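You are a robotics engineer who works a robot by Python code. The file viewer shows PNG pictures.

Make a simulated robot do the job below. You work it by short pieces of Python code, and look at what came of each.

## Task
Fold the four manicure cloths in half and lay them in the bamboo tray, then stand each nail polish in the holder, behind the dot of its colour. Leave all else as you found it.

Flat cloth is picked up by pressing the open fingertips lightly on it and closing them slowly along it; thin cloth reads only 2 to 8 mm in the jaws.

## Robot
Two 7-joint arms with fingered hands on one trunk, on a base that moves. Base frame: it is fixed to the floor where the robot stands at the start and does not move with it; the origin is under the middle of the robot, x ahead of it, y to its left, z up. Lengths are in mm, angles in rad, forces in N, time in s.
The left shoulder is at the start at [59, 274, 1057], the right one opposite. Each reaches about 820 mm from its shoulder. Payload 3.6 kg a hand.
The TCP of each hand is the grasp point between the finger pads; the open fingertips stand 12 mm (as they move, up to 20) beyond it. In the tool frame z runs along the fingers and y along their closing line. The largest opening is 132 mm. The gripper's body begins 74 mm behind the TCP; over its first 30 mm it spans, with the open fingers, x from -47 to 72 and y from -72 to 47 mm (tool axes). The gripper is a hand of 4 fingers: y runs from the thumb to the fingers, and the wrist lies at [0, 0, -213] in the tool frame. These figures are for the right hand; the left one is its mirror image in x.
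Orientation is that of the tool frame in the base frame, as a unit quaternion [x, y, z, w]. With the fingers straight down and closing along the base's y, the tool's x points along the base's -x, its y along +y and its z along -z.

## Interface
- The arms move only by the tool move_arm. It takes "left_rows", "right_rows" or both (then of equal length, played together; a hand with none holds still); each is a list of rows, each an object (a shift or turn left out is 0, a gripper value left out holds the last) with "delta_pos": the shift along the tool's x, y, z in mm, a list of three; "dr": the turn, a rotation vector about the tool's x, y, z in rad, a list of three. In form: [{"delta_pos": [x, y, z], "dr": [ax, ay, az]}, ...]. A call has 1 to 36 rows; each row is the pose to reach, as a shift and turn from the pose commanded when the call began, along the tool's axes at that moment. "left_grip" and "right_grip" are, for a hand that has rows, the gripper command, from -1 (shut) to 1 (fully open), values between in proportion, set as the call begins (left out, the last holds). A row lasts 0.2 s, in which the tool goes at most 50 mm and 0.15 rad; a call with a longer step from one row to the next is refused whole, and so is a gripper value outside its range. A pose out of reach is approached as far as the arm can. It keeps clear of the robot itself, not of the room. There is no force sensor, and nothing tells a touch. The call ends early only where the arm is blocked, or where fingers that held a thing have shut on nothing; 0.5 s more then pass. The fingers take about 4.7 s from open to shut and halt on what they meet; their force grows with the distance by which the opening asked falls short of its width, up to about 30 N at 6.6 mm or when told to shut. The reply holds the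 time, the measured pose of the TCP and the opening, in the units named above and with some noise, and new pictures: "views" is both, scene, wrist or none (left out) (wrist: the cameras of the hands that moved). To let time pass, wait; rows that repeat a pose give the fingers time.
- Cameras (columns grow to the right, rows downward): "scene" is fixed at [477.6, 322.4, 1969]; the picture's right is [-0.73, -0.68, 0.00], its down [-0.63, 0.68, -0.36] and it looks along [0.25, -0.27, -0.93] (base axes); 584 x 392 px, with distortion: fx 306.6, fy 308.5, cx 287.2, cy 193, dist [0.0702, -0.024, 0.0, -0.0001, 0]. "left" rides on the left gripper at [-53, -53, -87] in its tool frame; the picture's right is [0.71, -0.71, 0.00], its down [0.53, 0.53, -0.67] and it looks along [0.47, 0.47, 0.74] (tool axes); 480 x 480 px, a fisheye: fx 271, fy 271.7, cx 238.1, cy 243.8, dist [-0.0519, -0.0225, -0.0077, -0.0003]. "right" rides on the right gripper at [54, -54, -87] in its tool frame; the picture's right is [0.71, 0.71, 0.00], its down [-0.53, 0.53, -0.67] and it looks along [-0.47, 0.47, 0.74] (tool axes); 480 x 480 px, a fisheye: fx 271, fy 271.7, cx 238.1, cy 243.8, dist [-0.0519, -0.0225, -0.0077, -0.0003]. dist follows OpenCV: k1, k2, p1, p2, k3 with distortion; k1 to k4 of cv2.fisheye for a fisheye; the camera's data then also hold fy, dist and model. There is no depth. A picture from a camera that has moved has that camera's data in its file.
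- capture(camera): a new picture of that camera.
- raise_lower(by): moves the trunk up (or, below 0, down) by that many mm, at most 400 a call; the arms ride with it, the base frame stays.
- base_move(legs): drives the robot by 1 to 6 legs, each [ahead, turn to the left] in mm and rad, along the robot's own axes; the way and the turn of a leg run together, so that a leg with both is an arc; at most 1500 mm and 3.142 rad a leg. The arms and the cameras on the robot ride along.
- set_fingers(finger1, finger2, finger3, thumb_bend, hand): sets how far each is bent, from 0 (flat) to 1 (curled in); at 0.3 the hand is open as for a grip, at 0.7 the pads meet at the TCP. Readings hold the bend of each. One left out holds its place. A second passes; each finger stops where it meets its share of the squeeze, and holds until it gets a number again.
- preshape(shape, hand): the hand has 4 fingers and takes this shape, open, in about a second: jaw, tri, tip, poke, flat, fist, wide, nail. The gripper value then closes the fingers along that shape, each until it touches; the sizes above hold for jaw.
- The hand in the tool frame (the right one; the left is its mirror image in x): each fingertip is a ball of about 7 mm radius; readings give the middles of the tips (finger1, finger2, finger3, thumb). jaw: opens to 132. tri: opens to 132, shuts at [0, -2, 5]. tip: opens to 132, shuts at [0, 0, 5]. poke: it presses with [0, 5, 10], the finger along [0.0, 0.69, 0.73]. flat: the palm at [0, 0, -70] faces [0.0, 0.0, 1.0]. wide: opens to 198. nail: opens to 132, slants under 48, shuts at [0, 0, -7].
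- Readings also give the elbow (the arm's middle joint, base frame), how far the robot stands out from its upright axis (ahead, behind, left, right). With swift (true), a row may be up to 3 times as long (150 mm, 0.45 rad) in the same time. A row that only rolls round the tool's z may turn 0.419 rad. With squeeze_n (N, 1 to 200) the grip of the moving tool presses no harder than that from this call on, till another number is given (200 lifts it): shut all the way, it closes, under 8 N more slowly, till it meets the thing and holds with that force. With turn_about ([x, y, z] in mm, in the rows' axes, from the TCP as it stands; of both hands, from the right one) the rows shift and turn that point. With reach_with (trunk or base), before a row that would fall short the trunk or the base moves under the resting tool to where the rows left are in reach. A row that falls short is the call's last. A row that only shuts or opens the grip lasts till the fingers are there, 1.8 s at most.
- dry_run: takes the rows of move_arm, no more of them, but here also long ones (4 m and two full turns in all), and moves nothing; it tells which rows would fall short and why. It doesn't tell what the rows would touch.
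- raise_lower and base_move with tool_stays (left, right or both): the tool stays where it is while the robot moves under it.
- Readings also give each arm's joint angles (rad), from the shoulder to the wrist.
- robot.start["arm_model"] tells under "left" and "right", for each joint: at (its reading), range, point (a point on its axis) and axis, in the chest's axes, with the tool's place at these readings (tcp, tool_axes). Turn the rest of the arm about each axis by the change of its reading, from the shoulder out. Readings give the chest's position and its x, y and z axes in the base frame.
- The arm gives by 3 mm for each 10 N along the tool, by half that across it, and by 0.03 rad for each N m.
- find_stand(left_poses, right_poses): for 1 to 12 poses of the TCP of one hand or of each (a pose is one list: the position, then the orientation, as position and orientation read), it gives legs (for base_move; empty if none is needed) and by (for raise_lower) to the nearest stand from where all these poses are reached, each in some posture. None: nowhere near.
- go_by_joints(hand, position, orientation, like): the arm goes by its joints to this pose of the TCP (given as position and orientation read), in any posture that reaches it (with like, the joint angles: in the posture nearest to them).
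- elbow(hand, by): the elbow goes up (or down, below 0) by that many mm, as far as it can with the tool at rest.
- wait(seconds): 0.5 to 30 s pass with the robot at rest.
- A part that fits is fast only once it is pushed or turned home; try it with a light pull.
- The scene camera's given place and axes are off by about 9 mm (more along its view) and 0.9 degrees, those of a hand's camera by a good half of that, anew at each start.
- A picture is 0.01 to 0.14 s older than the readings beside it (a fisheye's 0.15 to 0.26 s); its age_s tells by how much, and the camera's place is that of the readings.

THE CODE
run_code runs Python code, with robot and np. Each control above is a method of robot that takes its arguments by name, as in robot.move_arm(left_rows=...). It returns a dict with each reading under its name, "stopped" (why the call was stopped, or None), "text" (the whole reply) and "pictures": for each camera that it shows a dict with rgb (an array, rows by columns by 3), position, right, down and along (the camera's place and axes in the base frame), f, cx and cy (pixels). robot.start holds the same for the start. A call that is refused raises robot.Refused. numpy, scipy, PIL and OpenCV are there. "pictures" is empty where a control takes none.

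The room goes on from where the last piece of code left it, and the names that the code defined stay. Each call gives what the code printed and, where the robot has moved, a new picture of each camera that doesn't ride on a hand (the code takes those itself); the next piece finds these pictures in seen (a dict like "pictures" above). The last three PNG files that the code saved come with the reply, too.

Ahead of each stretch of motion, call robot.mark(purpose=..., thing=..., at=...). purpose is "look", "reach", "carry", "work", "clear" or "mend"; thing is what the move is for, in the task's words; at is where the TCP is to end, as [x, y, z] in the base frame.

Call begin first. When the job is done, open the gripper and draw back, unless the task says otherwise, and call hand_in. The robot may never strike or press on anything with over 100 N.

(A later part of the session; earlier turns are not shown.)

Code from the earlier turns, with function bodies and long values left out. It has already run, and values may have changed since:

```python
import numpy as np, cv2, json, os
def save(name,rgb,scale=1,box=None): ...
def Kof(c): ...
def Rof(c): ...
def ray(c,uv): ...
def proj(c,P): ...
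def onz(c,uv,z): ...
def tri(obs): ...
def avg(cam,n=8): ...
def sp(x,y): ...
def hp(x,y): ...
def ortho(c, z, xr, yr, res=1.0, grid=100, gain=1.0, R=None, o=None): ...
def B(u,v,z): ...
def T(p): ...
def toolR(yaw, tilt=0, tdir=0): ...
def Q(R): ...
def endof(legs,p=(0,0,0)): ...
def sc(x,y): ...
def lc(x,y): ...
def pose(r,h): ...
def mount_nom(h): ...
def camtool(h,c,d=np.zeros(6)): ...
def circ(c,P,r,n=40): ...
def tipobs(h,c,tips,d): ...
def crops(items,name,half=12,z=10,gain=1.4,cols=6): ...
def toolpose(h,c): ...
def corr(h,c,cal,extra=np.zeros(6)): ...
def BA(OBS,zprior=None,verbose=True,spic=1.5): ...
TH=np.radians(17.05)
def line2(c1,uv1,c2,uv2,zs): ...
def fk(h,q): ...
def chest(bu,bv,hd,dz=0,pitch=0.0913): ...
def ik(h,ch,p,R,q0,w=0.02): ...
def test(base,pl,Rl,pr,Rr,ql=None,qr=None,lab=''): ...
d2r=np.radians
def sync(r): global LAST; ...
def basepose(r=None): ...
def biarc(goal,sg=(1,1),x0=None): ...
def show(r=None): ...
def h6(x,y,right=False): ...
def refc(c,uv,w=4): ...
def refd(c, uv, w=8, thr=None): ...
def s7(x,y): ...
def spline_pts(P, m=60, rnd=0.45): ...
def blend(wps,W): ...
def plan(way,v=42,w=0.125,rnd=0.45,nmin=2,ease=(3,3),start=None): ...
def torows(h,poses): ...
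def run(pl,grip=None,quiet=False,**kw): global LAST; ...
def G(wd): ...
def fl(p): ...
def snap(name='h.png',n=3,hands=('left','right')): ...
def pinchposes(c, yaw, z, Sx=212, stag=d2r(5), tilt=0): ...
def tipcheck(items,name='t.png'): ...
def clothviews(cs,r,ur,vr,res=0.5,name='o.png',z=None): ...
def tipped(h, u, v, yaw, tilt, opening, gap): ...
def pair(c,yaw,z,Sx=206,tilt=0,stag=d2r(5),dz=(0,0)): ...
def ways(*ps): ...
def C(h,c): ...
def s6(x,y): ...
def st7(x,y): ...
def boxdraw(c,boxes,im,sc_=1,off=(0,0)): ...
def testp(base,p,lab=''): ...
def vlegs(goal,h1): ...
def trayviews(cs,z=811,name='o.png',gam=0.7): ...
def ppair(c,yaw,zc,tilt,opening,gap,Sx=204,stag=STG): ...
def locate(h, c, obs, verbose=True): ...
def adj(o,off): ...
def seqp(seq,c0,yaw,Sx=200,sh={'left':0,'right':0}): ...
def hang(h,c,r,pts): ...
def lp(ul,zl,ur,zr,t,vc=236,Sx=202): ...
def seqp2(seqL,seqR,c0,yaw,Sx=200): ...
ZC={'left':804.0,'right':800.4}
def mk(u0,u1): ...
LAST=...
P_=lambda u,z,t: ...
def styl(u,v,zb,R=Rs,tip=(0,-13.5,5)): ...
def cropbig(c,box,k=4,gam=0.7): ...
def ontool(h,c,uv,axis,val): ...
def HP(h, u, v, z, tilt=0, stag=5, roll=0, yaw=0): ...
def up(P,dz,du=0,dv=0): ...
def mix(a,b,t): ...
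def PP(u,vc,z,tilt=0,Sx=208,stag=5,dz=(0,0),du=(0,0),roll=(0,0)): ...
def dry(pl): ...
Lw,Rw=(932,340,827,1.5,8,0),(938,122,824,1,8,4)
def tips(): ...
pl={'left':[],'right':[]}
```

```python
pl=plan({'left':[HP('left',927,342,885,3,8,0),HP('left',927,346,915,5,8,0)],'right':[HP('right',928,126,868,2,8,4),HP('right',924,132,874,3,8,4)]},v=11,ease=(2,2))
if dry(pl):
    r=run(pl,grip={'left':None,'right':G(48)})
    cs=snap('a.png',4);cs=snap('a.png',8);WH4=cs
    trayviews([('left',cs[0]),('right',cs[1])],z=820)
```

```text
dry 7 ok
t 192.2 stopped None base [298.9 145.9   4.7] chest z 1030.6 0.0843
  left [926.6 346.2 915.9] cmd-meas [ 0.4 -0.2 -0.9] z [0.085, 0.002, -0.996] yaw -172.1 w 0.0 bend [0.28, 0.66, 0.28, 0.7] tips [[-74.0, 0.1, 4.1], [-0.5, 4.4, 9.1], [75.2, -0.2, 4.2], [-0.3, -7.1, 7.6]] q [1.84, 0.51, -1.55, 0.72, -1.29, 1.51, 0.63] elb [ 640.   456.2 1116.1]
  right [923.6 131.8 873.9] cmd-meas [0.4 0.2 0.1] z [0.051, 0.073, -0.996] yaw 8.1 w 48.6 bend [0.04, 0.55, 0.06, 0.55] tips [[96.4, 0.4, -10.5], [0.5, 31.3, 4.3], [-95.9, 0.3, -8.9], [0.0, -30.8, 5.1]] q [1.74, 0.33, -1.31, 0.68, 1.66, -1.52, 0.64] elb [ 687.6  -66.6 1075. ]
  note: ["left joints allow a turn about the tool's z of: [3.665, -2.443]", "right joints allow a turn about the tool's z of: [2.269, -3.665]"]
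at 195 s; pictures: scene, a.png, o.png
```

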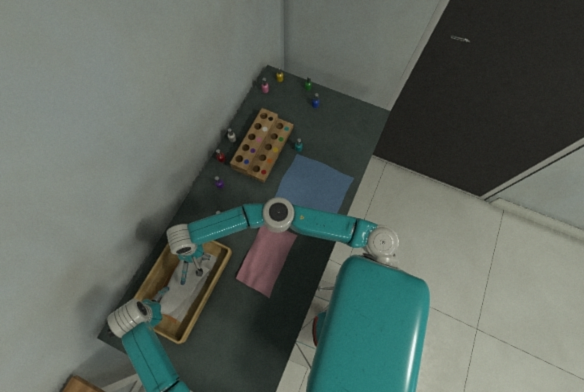

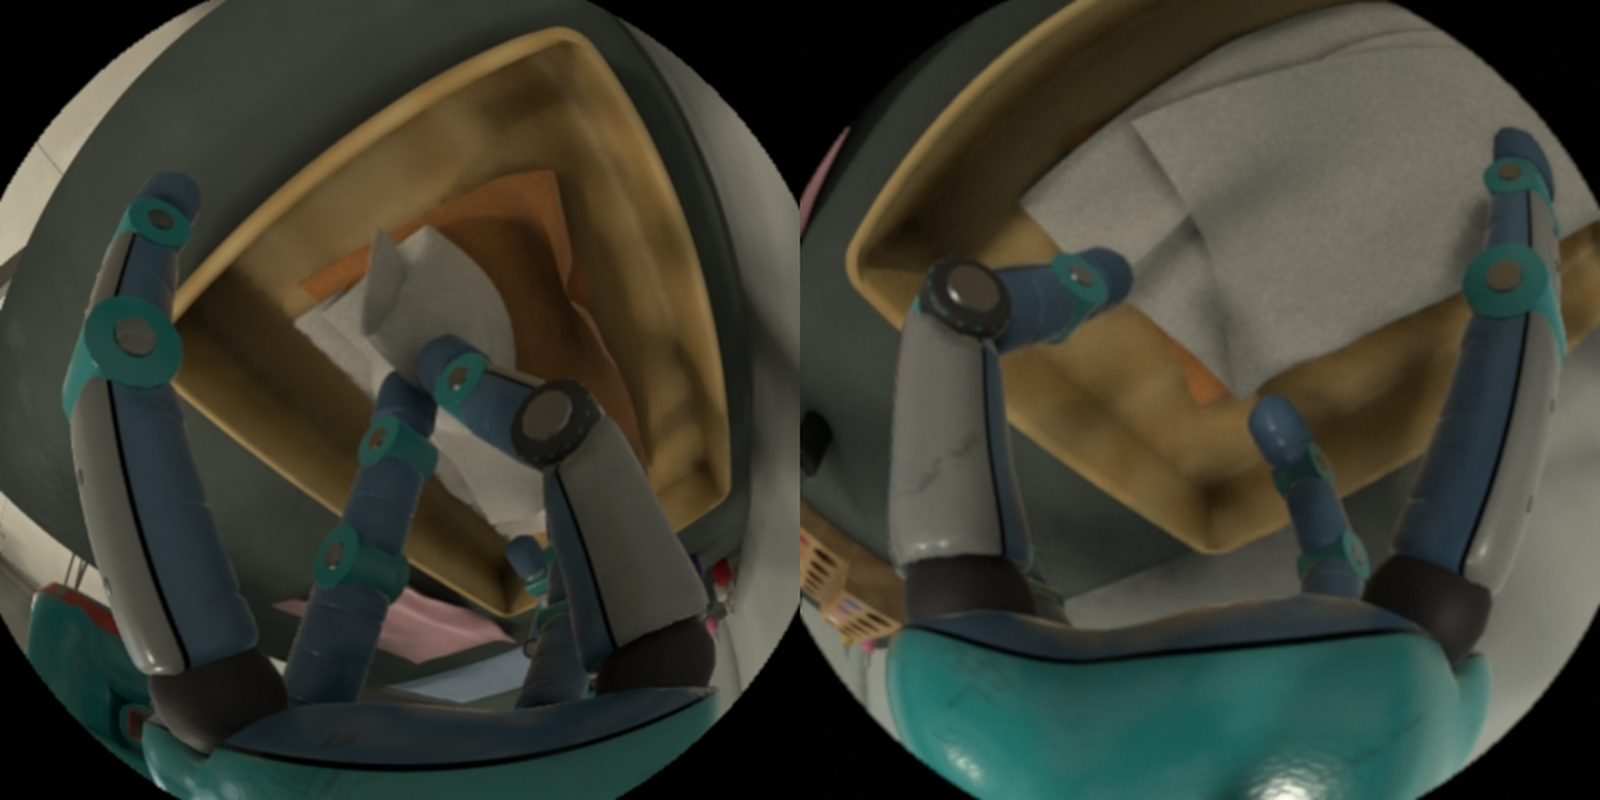

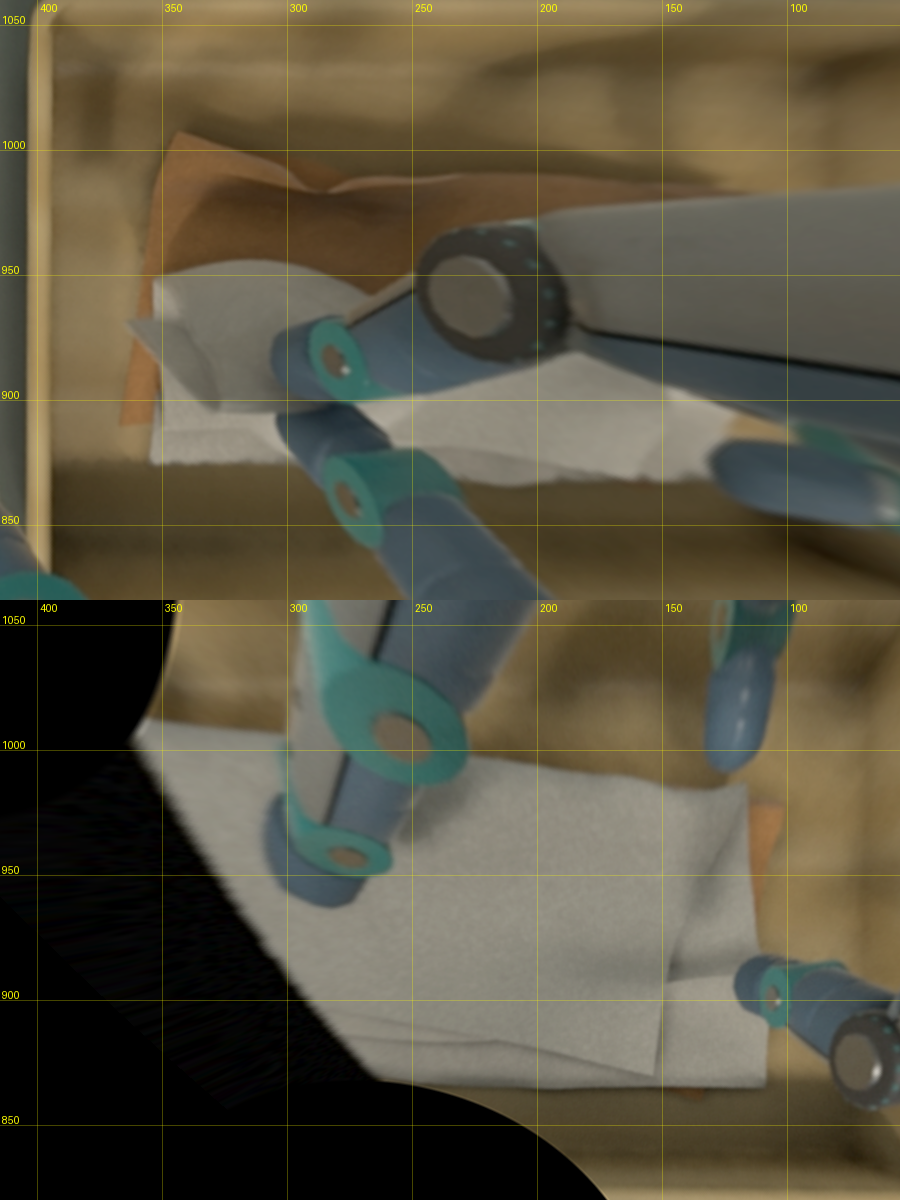

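```python
pl=plan({'left':[HP('left',922,347,930,6,8,0),HP('left',918,346,945,7,8,0)],'right':[HP('right',908,158,884,3,18,6),HP('right',897,182,880,3,28,8)]},v=14,w=0.08,ease=(2,2))
if dry(pl):
    r=run(pl)
    cs=snap('a.png',4);cs=snap('a.png',8);WH5=cs
    trayviews([('left',cs[0]),('right',cs[1])],z=825);tips()
```

```text
dry 6 ok
t 199.0 stopped None base [298.9 145.9   4.7] chest z 1030.6 0.0843
  left [917.6 346.1 945.5] cmd-meas [ 0.4 -0.1 -0.5] z [0.116, 0.002, -0.993] yaw -172.1 w 0.0 bend [0.28, 0.67, 0.28, 0.7] tips [[-74.0, 0.1, 4.1], [0.3, 3.0, 8.9], [75.2, -0.2, 4.2], [0.1, -7.4, 8.0]] q [1.88, 0.58, -1.54, 0.85, -1.29, 1.52, 0.69] elb [ 632.4  473.4 1137.2]
  right [896.7 182.2 880.7] cmd-meas [ 0.3 -0.2 -0.7] z [0.053, 0.14, -0.989] yaw 27.7 w 48.6 bend [0.04, 0.55, 0.06, 0.55] tips [[96.4, 0.4, -10.5], [0.5, 31.3, 4.3], [-95.9, 0.3, -8.9], [0.0, -30.8, 5.1]] q [1.74, 0.3, -1.26, 0.78, 1.66, -1.49, 0.43] elb [ 685.2  -57.4 1073.9]
  note: ["left joints allow a turn about the tool's z of: [3.665, -2.269]", "right joints allow a turn about the tool's z of: [2.618, -3.316]"]
left [array([907.9, 419.4, 940.4]), array([915.7, 345.4, 936.3]), array([928.5, 271.6, 942.4]), array([925.8, 347. , 938.4])]
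right [array([850.9, 265.3, 900.6]), array([924.3, 197.7, 880. ]), array([941.9,  97.1, 880.1]), array([869.9, 168.7, 872.2])]
at 202 s; pictures: scene, a.png, o.png
```

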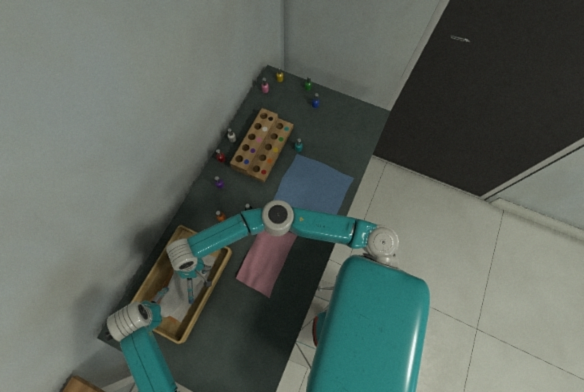

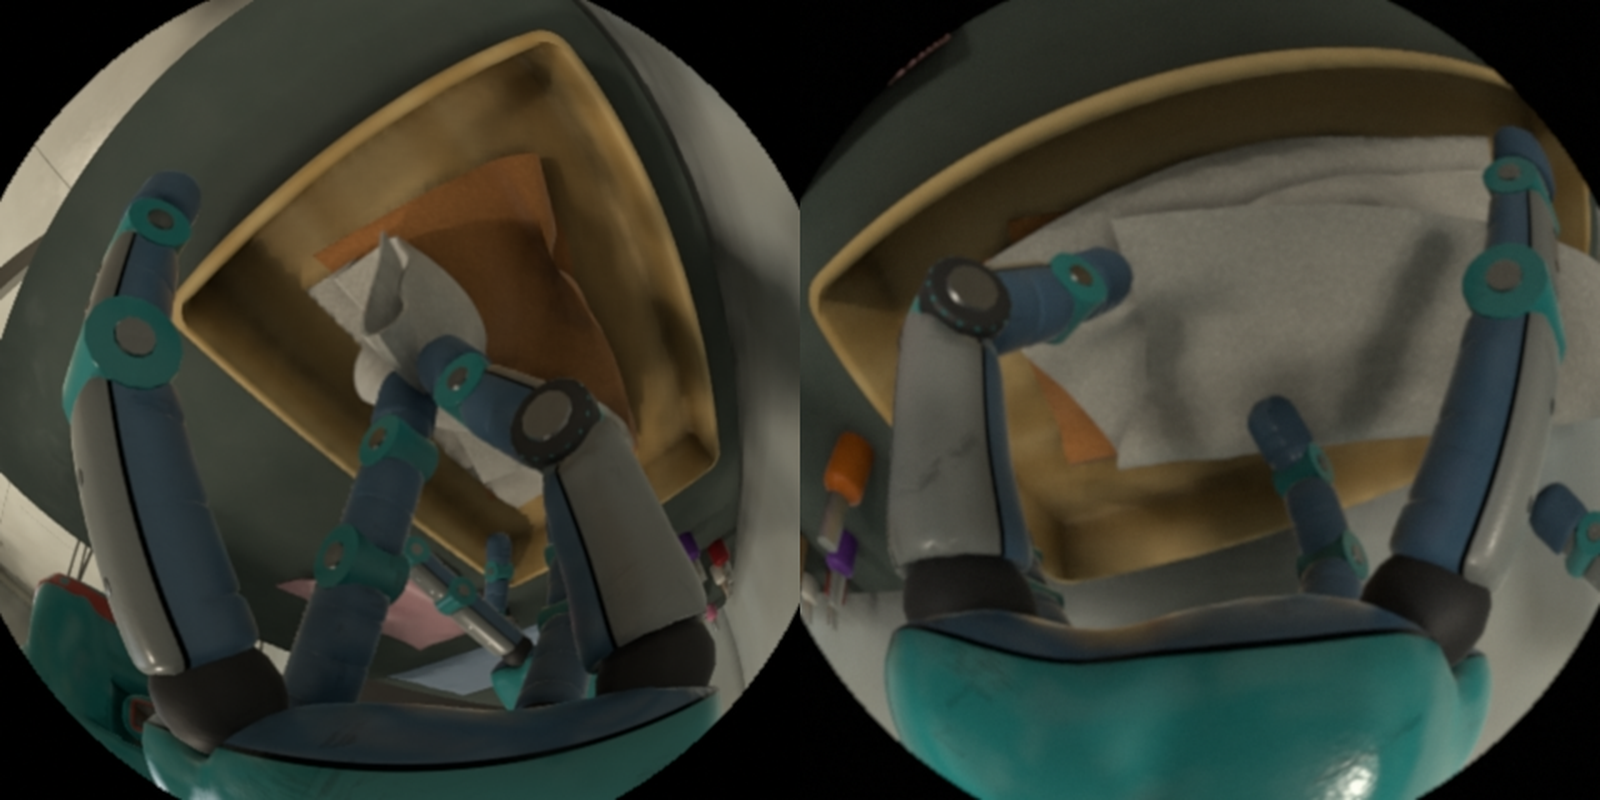

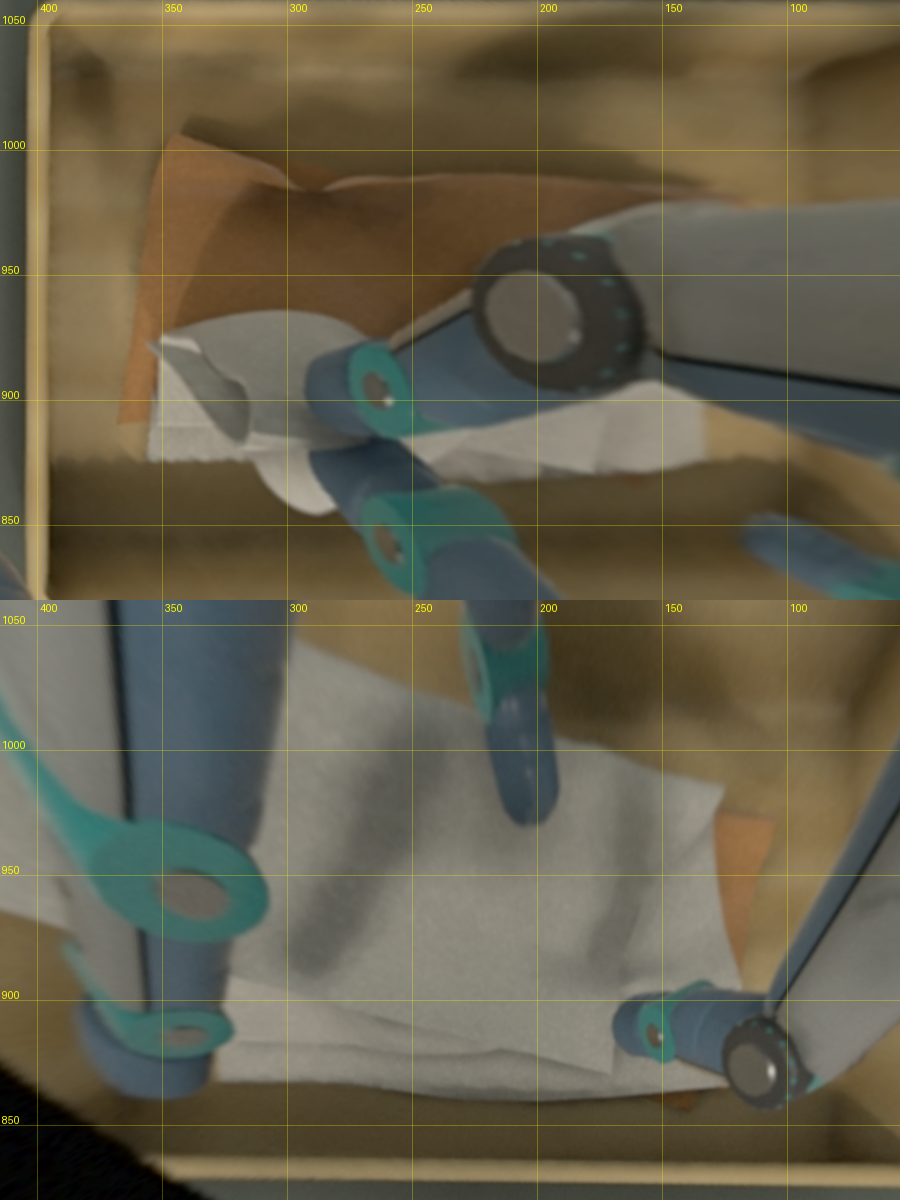

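```python
Rw=(961,181,841,12,-10,8)
pl=plan({'right':[HP('right',915,163,886,6,16,8),HP('right',955,166,886,11,-8,8),HP('right',963,180,868,12,-10,8),HP('right',*Rw)]},v=20,w=0.11,ease=(2,3))
if dry(pl):
    r=run(pl,grip=G(44))
    cs=snap('a.png',3);cs=snap('a.png',6);WH6=cs;tips()
```

```text
dry 10 ok
t 207.4 stopped None base [298.9 145.9   4.7] chest z 1029.3 0.085
  left [917.6 345.7 945.9] cmd-meas [ 0.4  0.3 -0.9] z [0.116, 0.002, -0.993] yaw -172.2 w 0.0 bend [0.28, 0.67, 0.28, 0.7] tips [[-74.0, 0.1, 4.1], [0.3, 3.0, 8.9], [75.2, -0.2, 4.2], [0.1, -7.4, 8.0]] q [1.89, 0.58, -1.54, 0.85, -1.29, 1.52, 0.69] elb [ 632.6  473.2 1136. ]
  right [961.2 180.6 841.5] cmd-meas [-0.2  0.4 -0.5] z [0.209, 0.138, -0.968] yaw -11.6 w 42.9 bend [0.07, 0.57, 0.06, 0.57] tips [[94.6, 0.1, -7.3], [0.0, 29.3, 4.8], [-95.9, 0.3, -8.9], [-0.2, -29.0, 5.3]] q [1.71, 0.03, -0.9, 0.23, 1.2, -1.36, 0.78] elb [ 661.5   11.6 1046.9]
  note: ["right joints allow a turn about the tool's z of: [2.269, -3.84]"]
left [array([908.1, 419.1, 940.8]), array([915.7, 345.1, 936.7]), array([928.4, 271.3, 942.8]), array([925.8, 346.7, 938.8])]
right [array([975.5, 271.4, 865.1]), array([990.4, 175.5, 842.1]), array([943.6,  86.3, 833.5]), array([934.3, 186.9, 831.1])]
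at 210 s; pictures: scene, a.png
```

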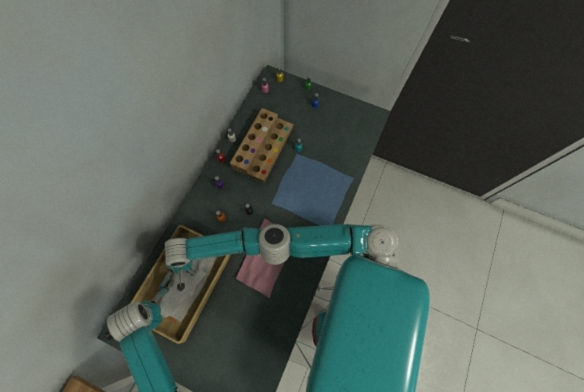

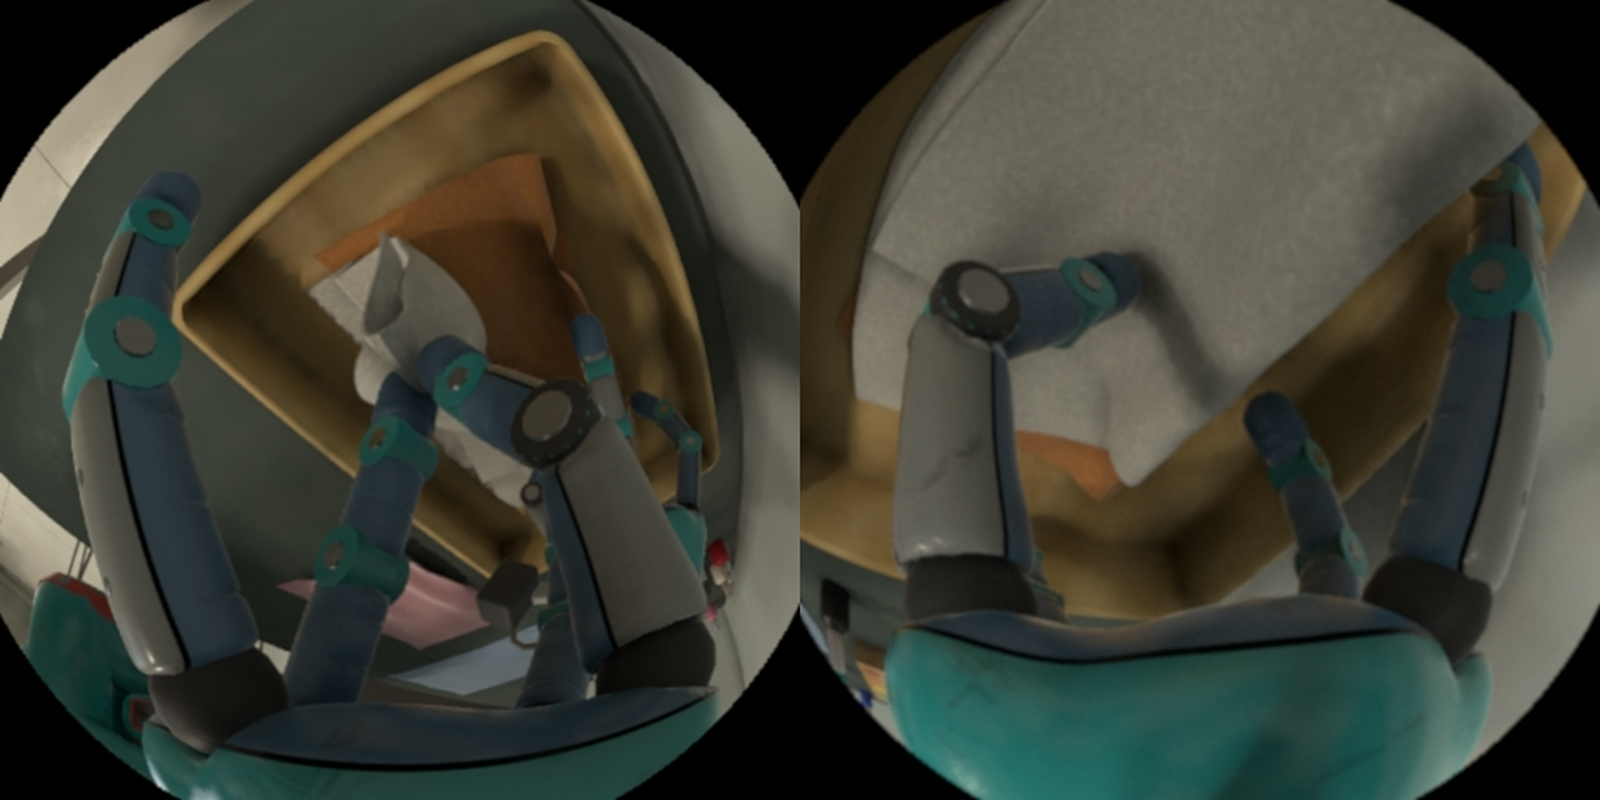

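```python
cr6,cr5=C('right',WH6[1]),C('right',WH5[1])
# intersect silhouettes of the fold
sil5=[h6(x,y,True) for x,y in[(1120,468),(1180,463),(1250,455),(1330,445),(1440,437)]]
sil5=np.array([np.array(sil5[i])*(1-t)+np.array(sil5[i+1])*t for i in range(4) for t in np.linspace(0,1,30)])
for xy in[(1135,486),(1200,428),(1245,392),(1320,322),(1400,255)]:
    best=min((tri([(cr6,h6(*xy,True)),(cr5,tuple(s))]) for s in sil5),key=lambda a:a[1][0]);print(xy,T(best[0]),round(best[1][0],1))
```

```text
(1135, 486) [971.2 133.  837.8] 0.0
(1200, 428) [960.9 176.1 857.3] 0.0
(1245, 392) [962.5 190.  859.4] 0.0
(1320, 322) [955.9 213.6 870.6] 0.1
(1400, 255) [948.2 230.7 882.7] 0.2
at 210 s; pictures: none, as the robot has not moved
```

```python
rows=[HP('right',961-6*min(1,i/5),181,841,12,-10,8) for i in range(1,10)]
r=run({'right':rows},grip=-1,squeeze_n=10,quiet=True)
pl=plan({'left':[HP('left',912,346,965,8,8,-2),HP('left',890,346,1020,10,8,-5),HP('left',850,348,1088,10,8,-6)],
         'right':[HP('right',942,178,875,12,-5,8),HP('right',905,172,950,11,3,8),HP('right',852,168,1030,10,8,8)]},v=28,ease=(3,3))
if dry(pl):
    r=run(pl)
    cs=snap('a.png',3);cs=snap('a.png',6);WH7=cs;tips()
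    trayviews([('left',cs[0])],z=812)
```

```text
note: ["right joints allow a turn about the tool's z of: [2.094, -3.84]"]
dry 10 ok
t 216.9 stopped None base [298.9 145.9   4.7] chest z 1033.9 0.0822
  left [ 849.4  348.1 1087.8] cmd-meas [ 0.6 -0.1  0.2] z [0.177, -0.102, -0.979] yaw -170.8 w 0.0 bend [0.28, 0.67, 0.28, 0.7] tips [[-74.0, 0.1, 4.1], [0.3, 3.0, 8.9], [75.2, -0.2, 4.2], [0.1, -7.4, 8.0]] q [2.08, 0.84, -1.45, 1.15, -1.16, 1.62, 0.85] elb [ 583.7  529.1 1214. ]
  right [ 851.7  168.  1030.4] cmd-meas [ 0.3  0.  -0.4] z [0.173, 0.138, -0.975] yaw 6.6 w 0.0 bend [0.28, 0.65, 0.28, 0.7] tips [[75.0, -0.2, 3.9], [0.7, 10.3, 9.1], [-75.6, 0.6, 4.3], [0.4, -2.2, 6.5]] q [1.79, 0.41, -0.85, 1.11, 1.4, -1.83, 1.01] elb [ 685.7  -89.9 1114.8]
  note: ["left joints allow a turn about the tool's z of: [3.84, -2.269]", "right joints allow a turn about the tool's z of: [1.92, -4.014]"]
left [array([ 839.8,  420.3, 1074.4]), array([ 848.1,  346.4, 1078.6]), array([ 860.7,  273.8, 1093.3]), array([ 858. ,  348.3, 1081.2])]
right [array([ 841.9,  242.3, 1035.2]), array([ 863.2,  171.1, 1023.5]), array([ 863.3,   94.2, 1017.7]), array([ 850.6,  169. , 1023.7])]
at 218 s; pictures: scene, a.png, o.png
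```

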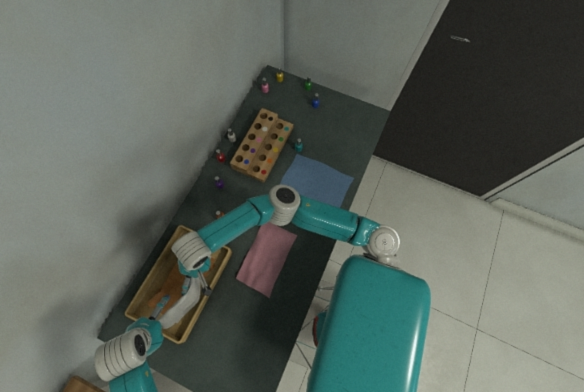

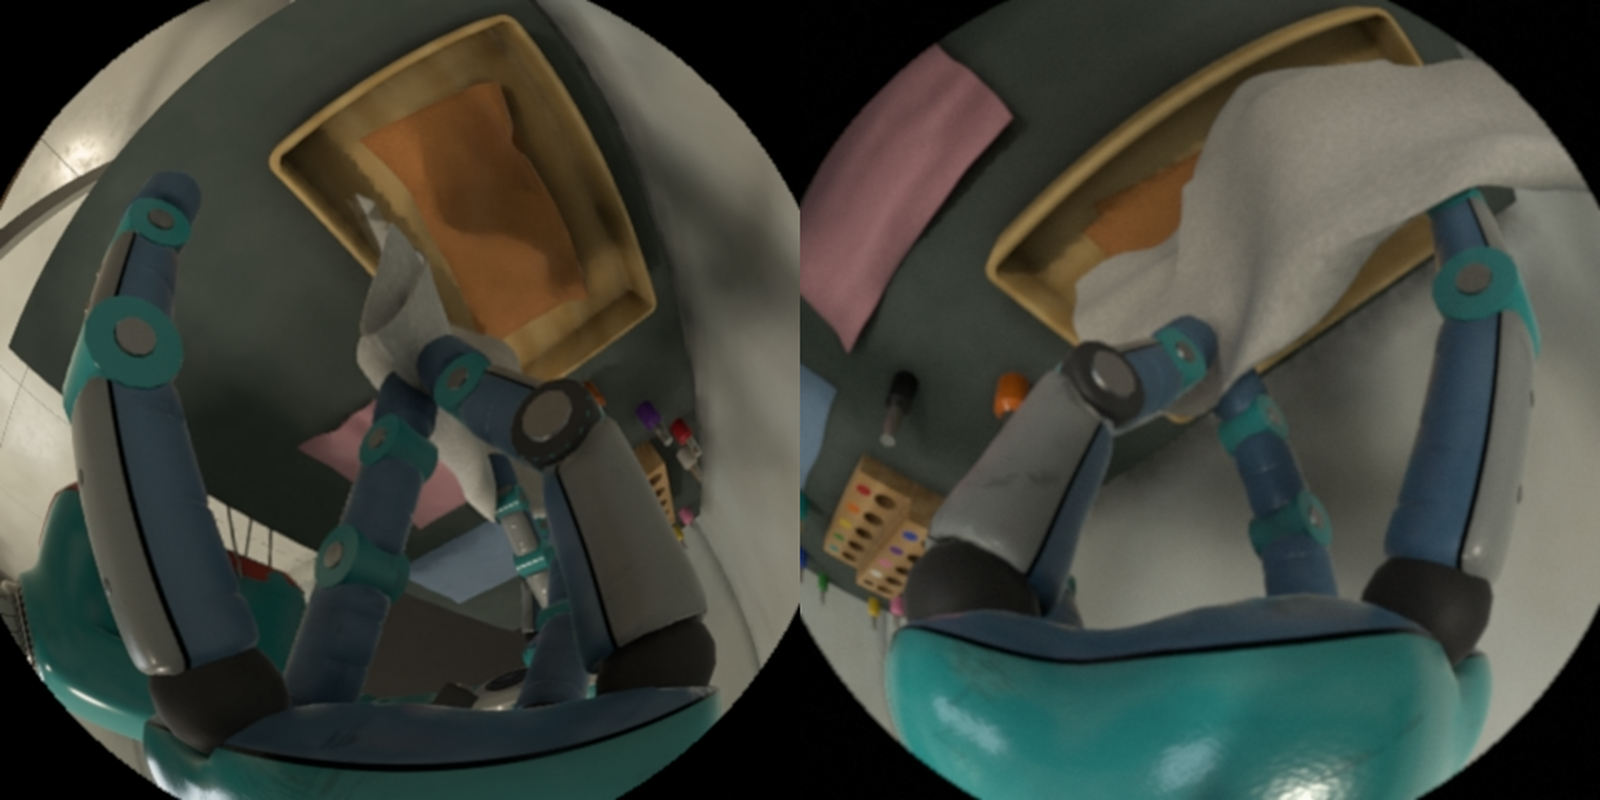

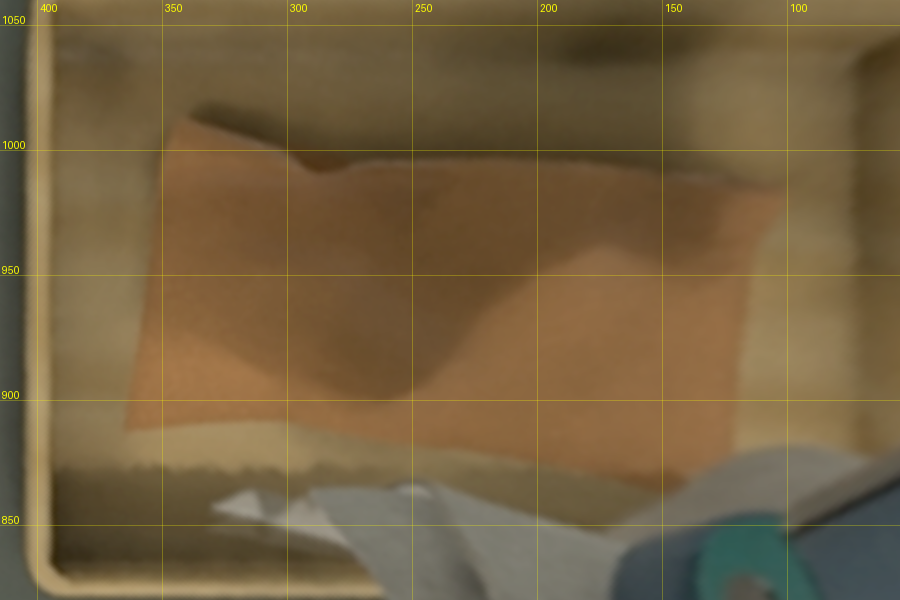

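```python
def LR(u,zl,zr,tilt=0,vl=400,vr=220,rl=-6,rr=8,du=0): return {'left':HP('left',u,vl,zl,tilt,8,rl),'right':HP('right',u+du,vr,zr,tilt,8,rr)}
pl=plan(ways(LR(740,1090,1032,5,380,200),LR(635,1065,1007,0),LR(625,1040,982,0)),v=34,ease=(3,4))
if dry(pl):
    r=run(pl,quiet=True)
    cs=snap('a.png',3);cs=snap('a.png',6);WH8=cs;show()
```

```text
dry 10 ok
  note: ["left joints allow a turn about the tool's z of: [4.363, -1.92]", "right joints allow a turn about the tool's z of: [1.92, -4.712]"]
t 220.7 stopped None base [298.9 145.9   4.7] chest z 1029.9 0.0844
  left [ 624.2  400.2 1040.1] cmd-meas [ 0.8 -0.2 -0.1] z [0.003, -0.102, -0.995] yaw -172.2 w 0.0 bend [0.28, 0.67, 0.28, 0.7] tips [[-74.0, 0.1, 4.1], [0.3, 3.0, 8.9], [75.2, -0.2, 4.2], [0.1, -7.4, 8.0]] q [2.09, 1.42, -1.38, 2.1, -0.91, 1.59, 1.22] elb [ 466.3  661.3 1205.1]
  right [623.8 219.6 982.6] cmd-meas [ 1.2  0.4 -0.6] z [0.004, 0.14, -0.99] yaw 7.7 w 0.0 bend [0.28, 0.65, 0.28, 0.7] tips [[75.0, -0.2, 3.9], [0.7, 10.3, 9.1], [-75.6, 0.6, 4.3], [0.4, -2.2, 6.5]] q [1.82, 0.4, -0.98, 1.78, 1.77, -1.7, 1.75] elb [ 684.1  -81.3 1116. ]
at 221 s; pictures: scene, a.png
```

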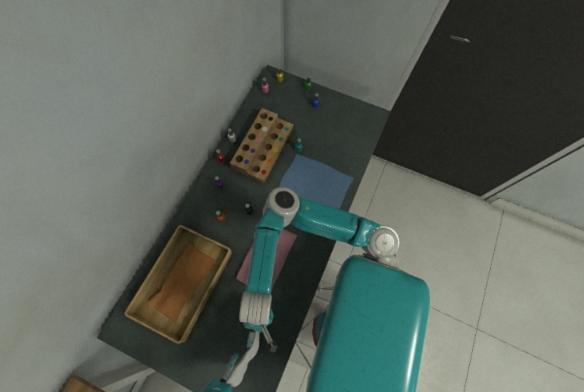

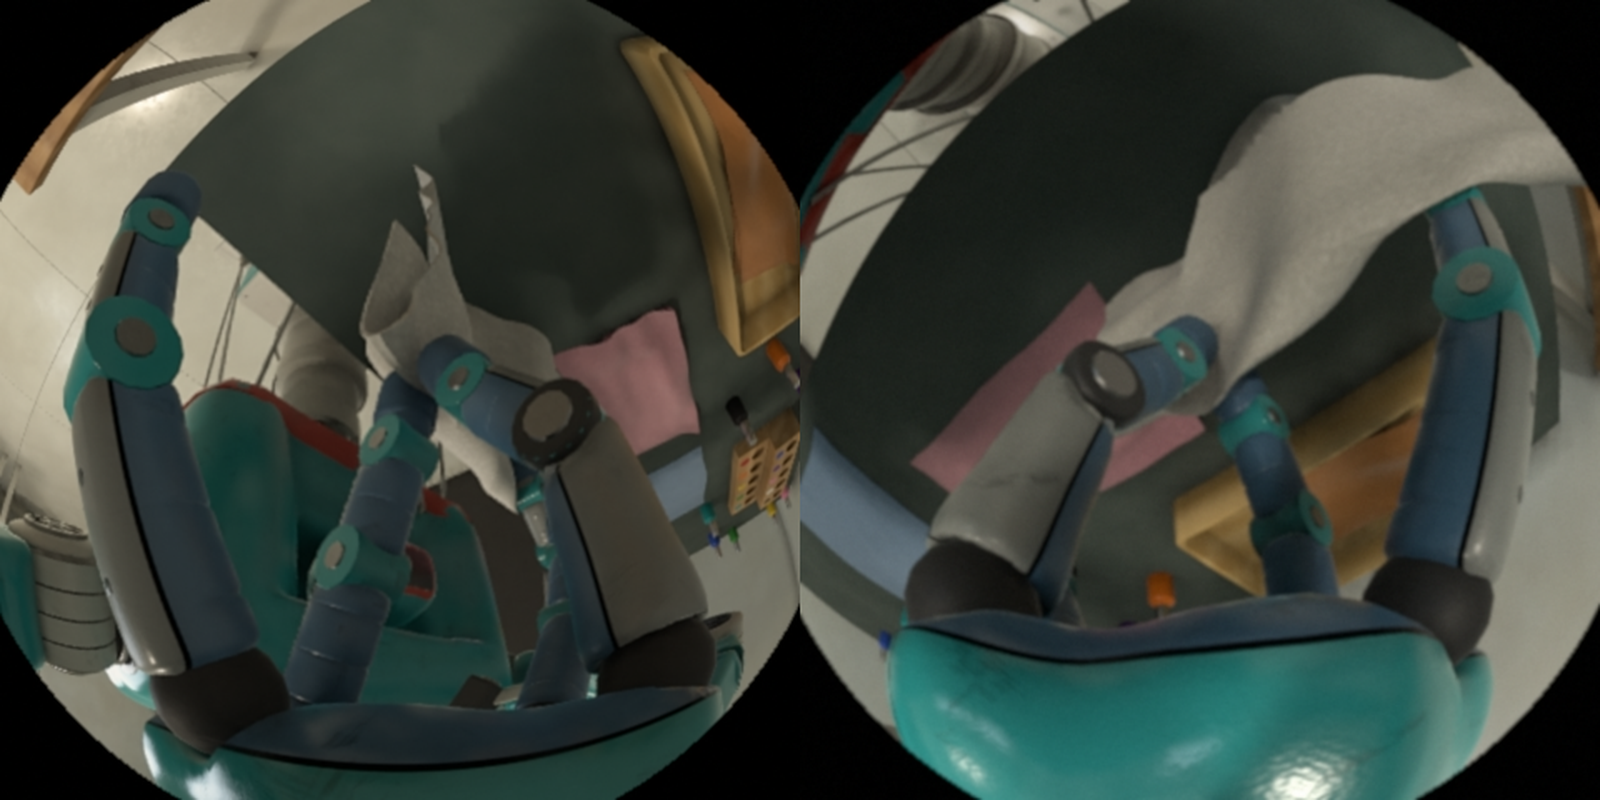

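```python
pl=plan(ways(LR(642,1005,947,0),LR(700,950,892,2,402,218,-5,6),LR(752,902,848,4,404,214,-3,4),LR(768,868,830,5,405,212,0,2),LR(768,845,827,5,405,212,0,0)),v=32,ease=(2,3))
r=run(pl,quiet=True)
rows=[LR(768,845,827,5,405,212,0,0),LR(769,845,827,5,405,212,0,0),LR(770,846,828,5,405,212,0,0),LR(770,852,836,5,405,212,0,0),LR(768,868,855,4,404,210,0,0)]
pl=ways(*rows);st={h:pl[h][-1] for h in pl}
p2=plan(ways(LR(745,905,900,3,402,204,0,0),LR(665,905,905,3,398,194,0,0)),v=36,ease=(0,3),start=st)
pl={h:pl[h]+p2[h] for h in pl}
if dry(pl):
    r=run(pl,grip=G(50))
    cs=snap('a.png',4);cs=snap('a.png',10);WH9=cs
    clothviews([('left',cs[0]),('right',cs[1])],LAST,(560,830),(120,480),0.45)
```

```text
note: ["left joints allow a turn about the tool's z of: [4.014, -1.92]", "right joints allow a turn about the tool's z of: [1.745, -4.189]"]
dry 10 ok
t 227.1 stopped None base [298.9 145.9   4.7] chest z 1030.0 0.0846
  left [664.8 397.7 905.6] cmd-meas [ 0.2  0.3 -0.6] z [0.057, -0.002, -0.998] yaw -172.2 w 50.9 bend [0.05, 0.55, 0.05, 0.55] tips [[-95.7, 0.2, -9.4], [-0.7, 31.9, 4.9], [95.6, 0.1, -9.0], [0.7, -31.8, 4.7]] q [1.88, 1.28, -1.54, 2.2, -1.31, 1.36, 1.32] elb [ 516.1  650.4 1165. ]
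  right [664.7 193.4 905.6] cmd-meas [ 0.3  0.6 -0.6] z [0.057, -0.002, -0.998] yaw 8.1 w 51.5 bend [0.05, 0.55, 0.05, 0.54] tips [[97.0, 0.5, -10.3], [0.0, 32.4, 4.9], [-96.2, 0.1, -9.0], [0.1, -31.9, 4.6]] q [1.72, 0.4, -1.13, 1.77, 1.63, -1.71, 1.66] elb [ 690.7  -90.5 1080.9]
  note: ["left joints allow a turn about the tool's z of: [4.363, -1.745]", "right joints allow a turn about the tool's z of: [1.396, -4.538]"]
at 227 s; pictures: scene, a.png, o.png
```

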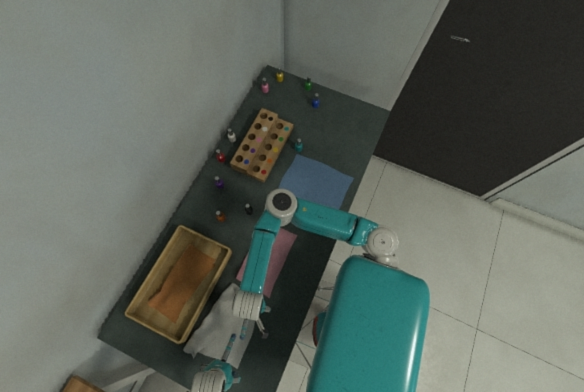

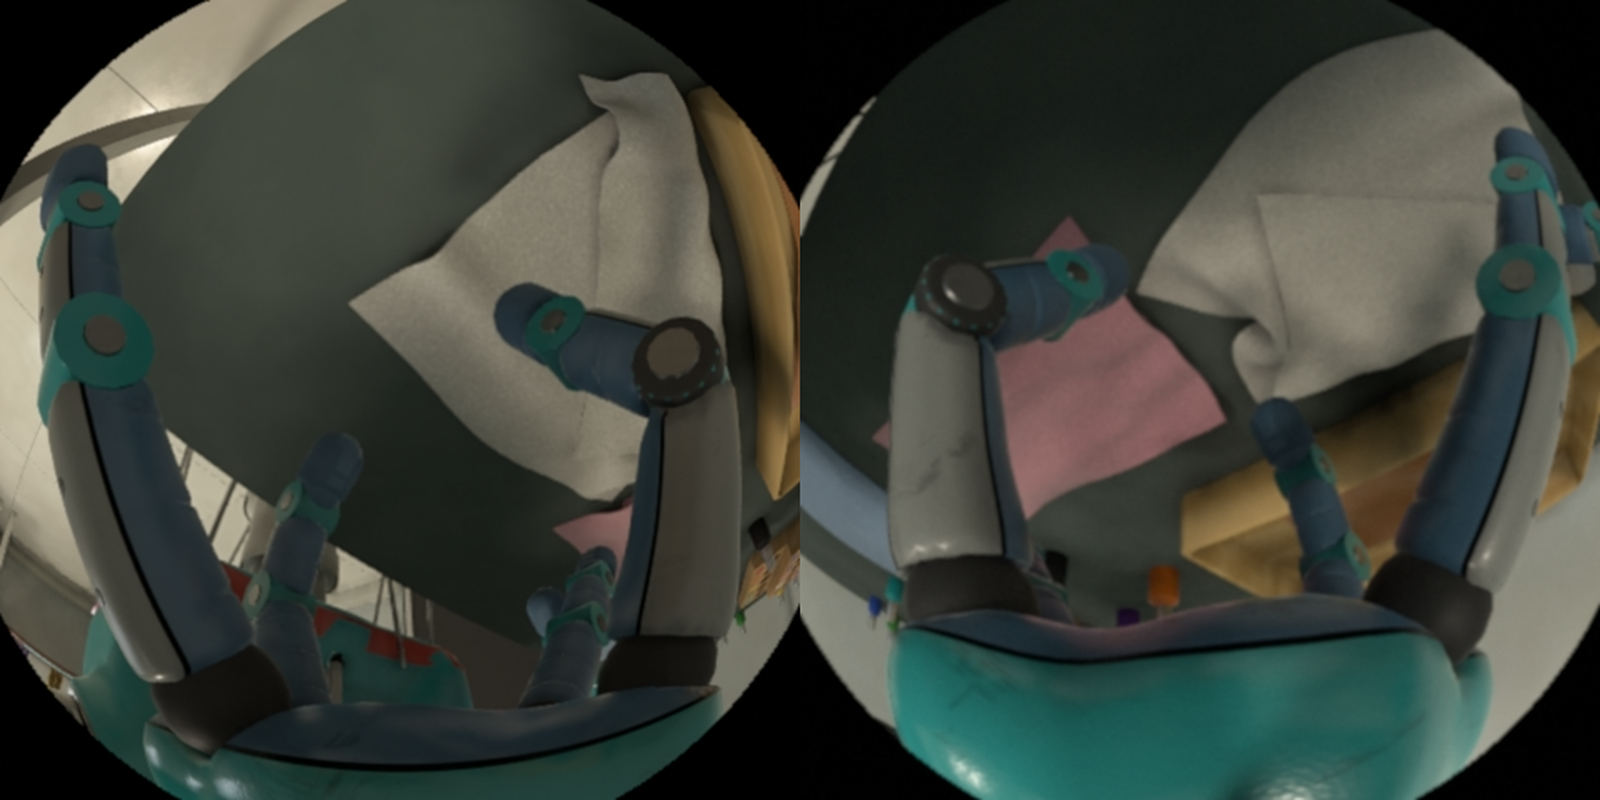

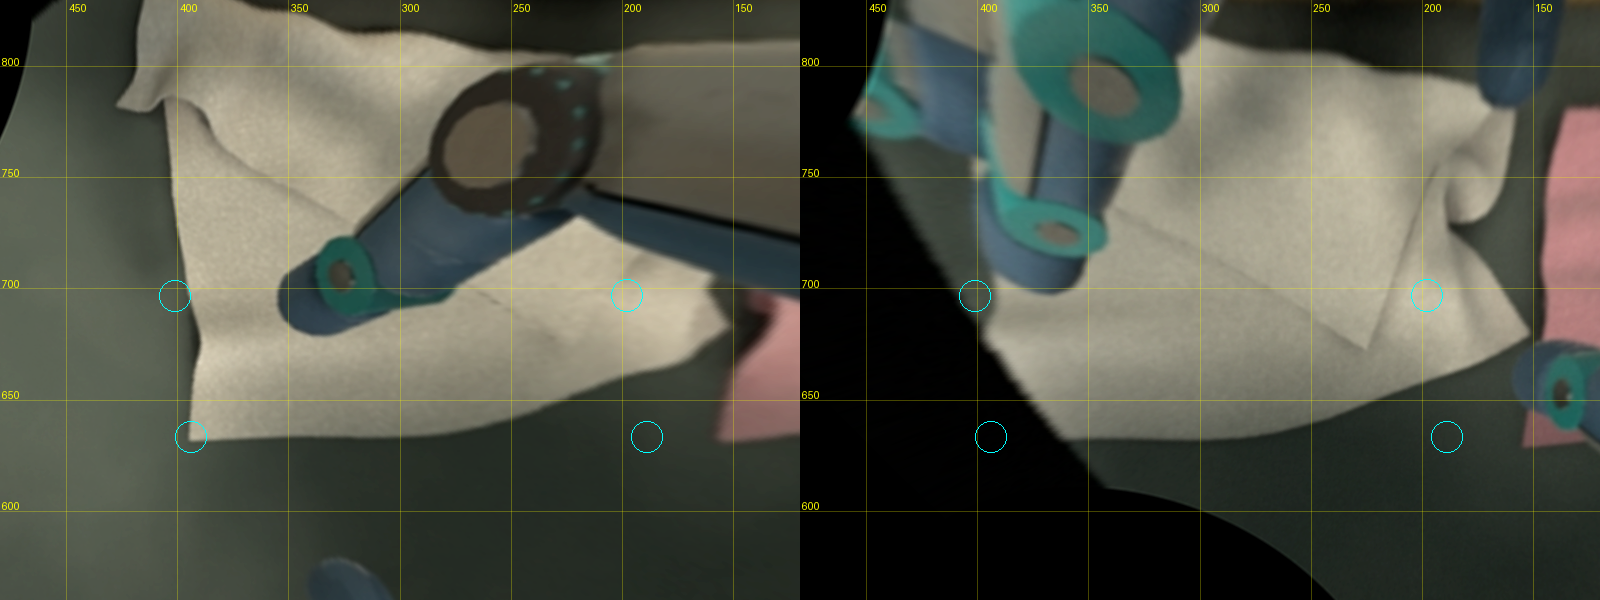

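```python
def NB(h,u,v,gap,yaw,tilt,op,push=0,zc=None):
    # pose from the near fingertip: at (u,v), its underside 'gap' over the cloth on the table
    R=toolR(TH+d2r(yaw)+(np.pi if h=='left' else 0),d2r(tilt),TH+d2r(yaw))
    tip=np.array([0,(op/2+7)*(1 if h=='left' else -1),5.])
    return (B(u+push*np.cos(d2r(yaw)),v+push*np.sin(d2r(yaw)),(zc or ZC)[h]+gap+7)-R@tip,R)
EL=dict(u=641,v=371,yaw=12,tilt=2.5,op=36);ER=dict(u=677,v=176,yaw=27,tilt=2.5,op=36)
pl=plan({'left':[NB('left',gap=45,**EL),NB('left',gap=14,**EL)],'right':[NB('right',gap=45,**ER),NB('right',gap=14,**ER)]},v=24,w=0.11,ease=(2,0))
for g in(6,2,0,-1,-1):
    pl['left'].append(NB('left',gap=g,**EL));pl['right'].append(NB('right',gap=g,**ER))
if dry(pl):
    r=run(pl,grip=G(36))
    cs=snap('a.png',4);cs=snap('a.png',8);WH10=cs;tips()
```

```text
dry 10 ok
t 229.3 stopped None base [298.9 145.9   4.7] chest z 1029.7 0.0846
  left [665.5 375.9 817.4] cmd-meas [-0.2  0.2 -1.3] z [0.044, 0.005, -0.999] yaw -168.0 w 37.1 bend [0.05, 0.59, 0.08, 0.58] tips [[-95.7, 0.2, -9.4], [-0.2, 25.0, 5.0], [92.9, 0.2, -6.2], [0.3, -25.3, 5.1]] q [1.74, 1.13, -1.65, 2.2, -1.53, 1.22, 1.54] elb [ 556.9  629.3 1126. ]
  right [699.  186.8 813.2] cmd-meas [ 0.1  0.5 -0.7] z [0.04, 0.016, -0.999] yaw 26.9 w 34.9 bend [0.06, 0.59, 0.05, 0.6] tips [[94.6, 0.3, -7.9], [0.0, 24.7, 5.0], [-97.0, 0.4, -10.3], [-0.5, -24.6, 4.8]] q [1.57, 0.41, -1.26, 1.7, 1.47, -1.57, 1.22] elb [ 693.4 -106.  1027. ]
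  note: ["left joints allow a turn about the tool's z of: [4.538, -1.396]", "right joints allow a turn about the tool's z of: [1.92, -4.189]"]
left [array([644.9, 469.4, 826.4]), array([641.2, 370.9, 811.3]), array([684.3, 285. , 824. ]), array([690.5, 380.9, 813.4])]
right [array([656.1, 271.1, 820.8]), array([721.2, 198. , 809.3]), array([742.8, 100.3, 823.9]), array([677.5, 175.3, 807.4])]
at 229 s; pictures: scene, a.png
```

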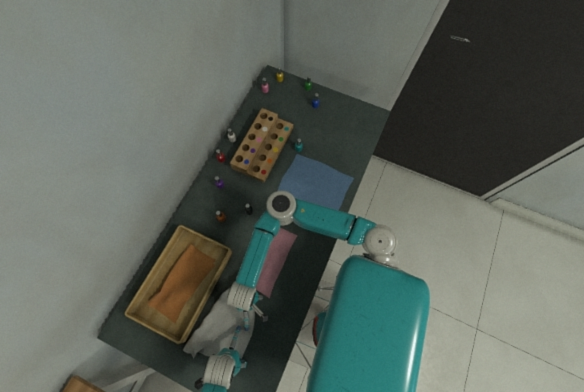

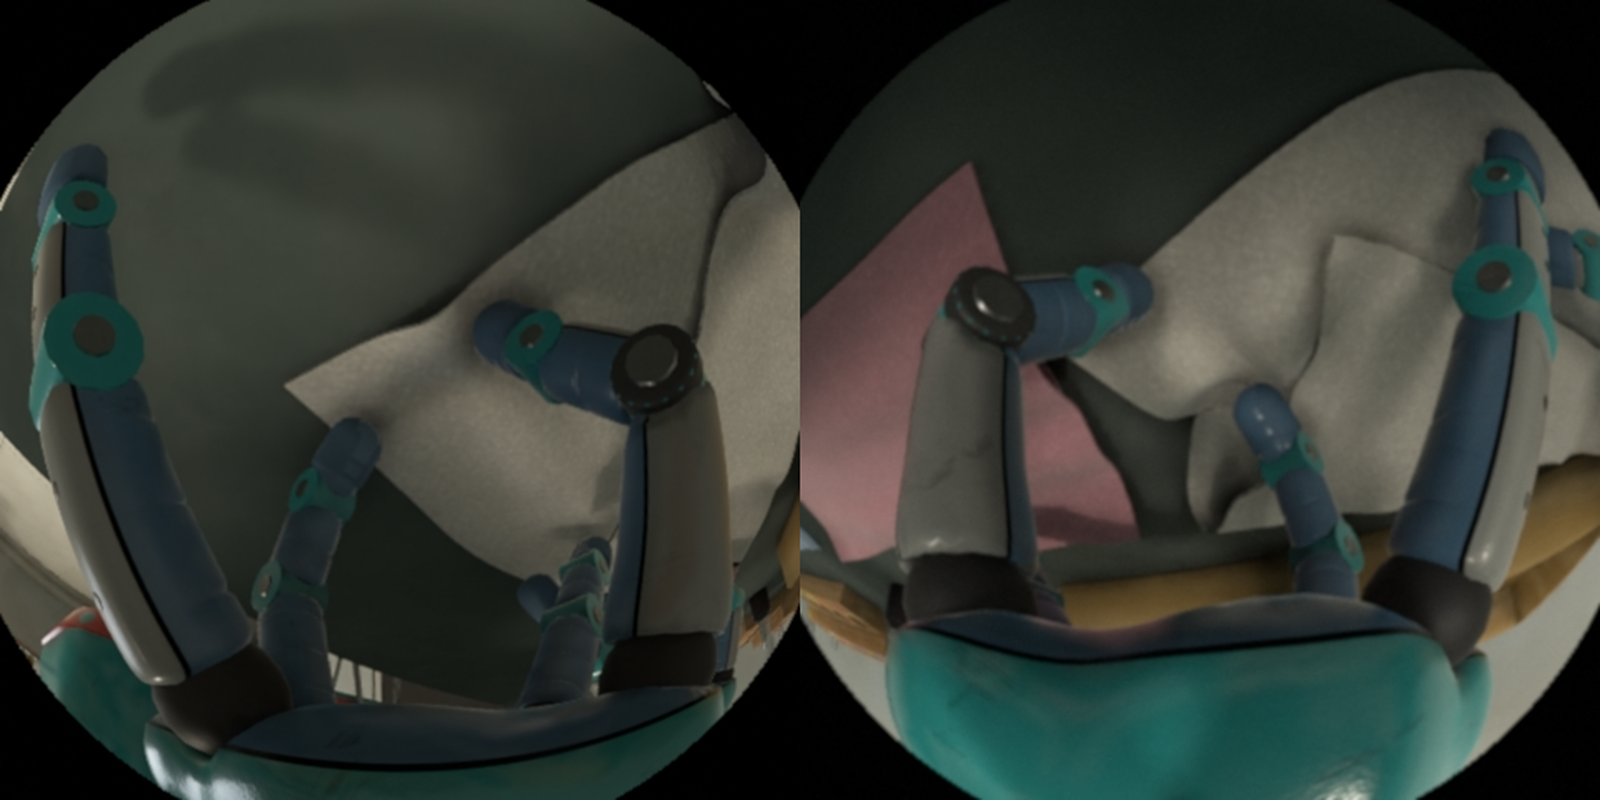

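```python
pl={'left':[],'right':[]}
for pu,g in[(3,-1),(6,-1),(9,-1),(11,-0.6),(12,1.2),(12,3),(12,3.5),(12,3.5),(12,3.5),(12,7),(12,14),(12,24),(12,32)]:
    pl['left'].append(NB('left',gap=g,push=pu,**EL));pl['right'].append(NB('right',gap=g-0.3,push=pu*0.85,**ER))
r=run(pl,grip=-1,squeeze_n=10)
cs=snap('a.png',3);cs=snap('a.png',6);WH11=cs;tips()
```

```text
t 232.4 stopped None base [298.9 145.9   4.7] chest z 1030.4 0.0845
  left [676.7 378.4 849.2] cmd-meas [ 0.3  0.2 -0.1] z [0.044, 0.005, -0.999] yaw -168.0 w 0.0 bend [0.05, 0.69, 0.09, 0.7] tips [[-97.0, 0.0, -9.5], [-0.3, 7.3, 7.4], [92.0, 0.4, -5.9], [0.0, -3.6, 5.1]] q [1.8, 1.15, -1.63, 2.16, -1.43, 1.26, 1.47] elb [ 549.8  629.6 1144. ]
  right [707.8 190.6 845.1] cmd-meas [0.3 1.2 0.1] z [0.04, 0.016, -0.999] yaw 26.8 w 0.0 bend [0.07, 0.69, 0.05, 0.7] tips [[93.5, -0.1, -6.0], [0.5, 4.1, 8.7], [-97.0, 0.4, -10.3], [0.1, -6.4, 7.3]] q [1.62, 0.41, -1.22, 1.66, 1.52, -1.61, 1.19] elb [ 693.7 -101.9 1044.9]
  note: ["left joints allow a turn about the tool's z of: [4.363, -1.571]", "right joints allow a turn about the tool's z of: [1.92, -4.189]"]
left [array([656.1, 473.2, 858.3]), array([669.8, 377.2, 841.5]), array([695.2, 288.3, 855.5]), array([680.4, 379.2, 844.3])]
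right [array([665.3, 274. , 850.8]), array([711.6, 193.1, 836.6]), array([751.5, 104.1, 855.7]), array([702.3, 188. , 837.5])]
at 233 s; pictures: scene, a.png
```

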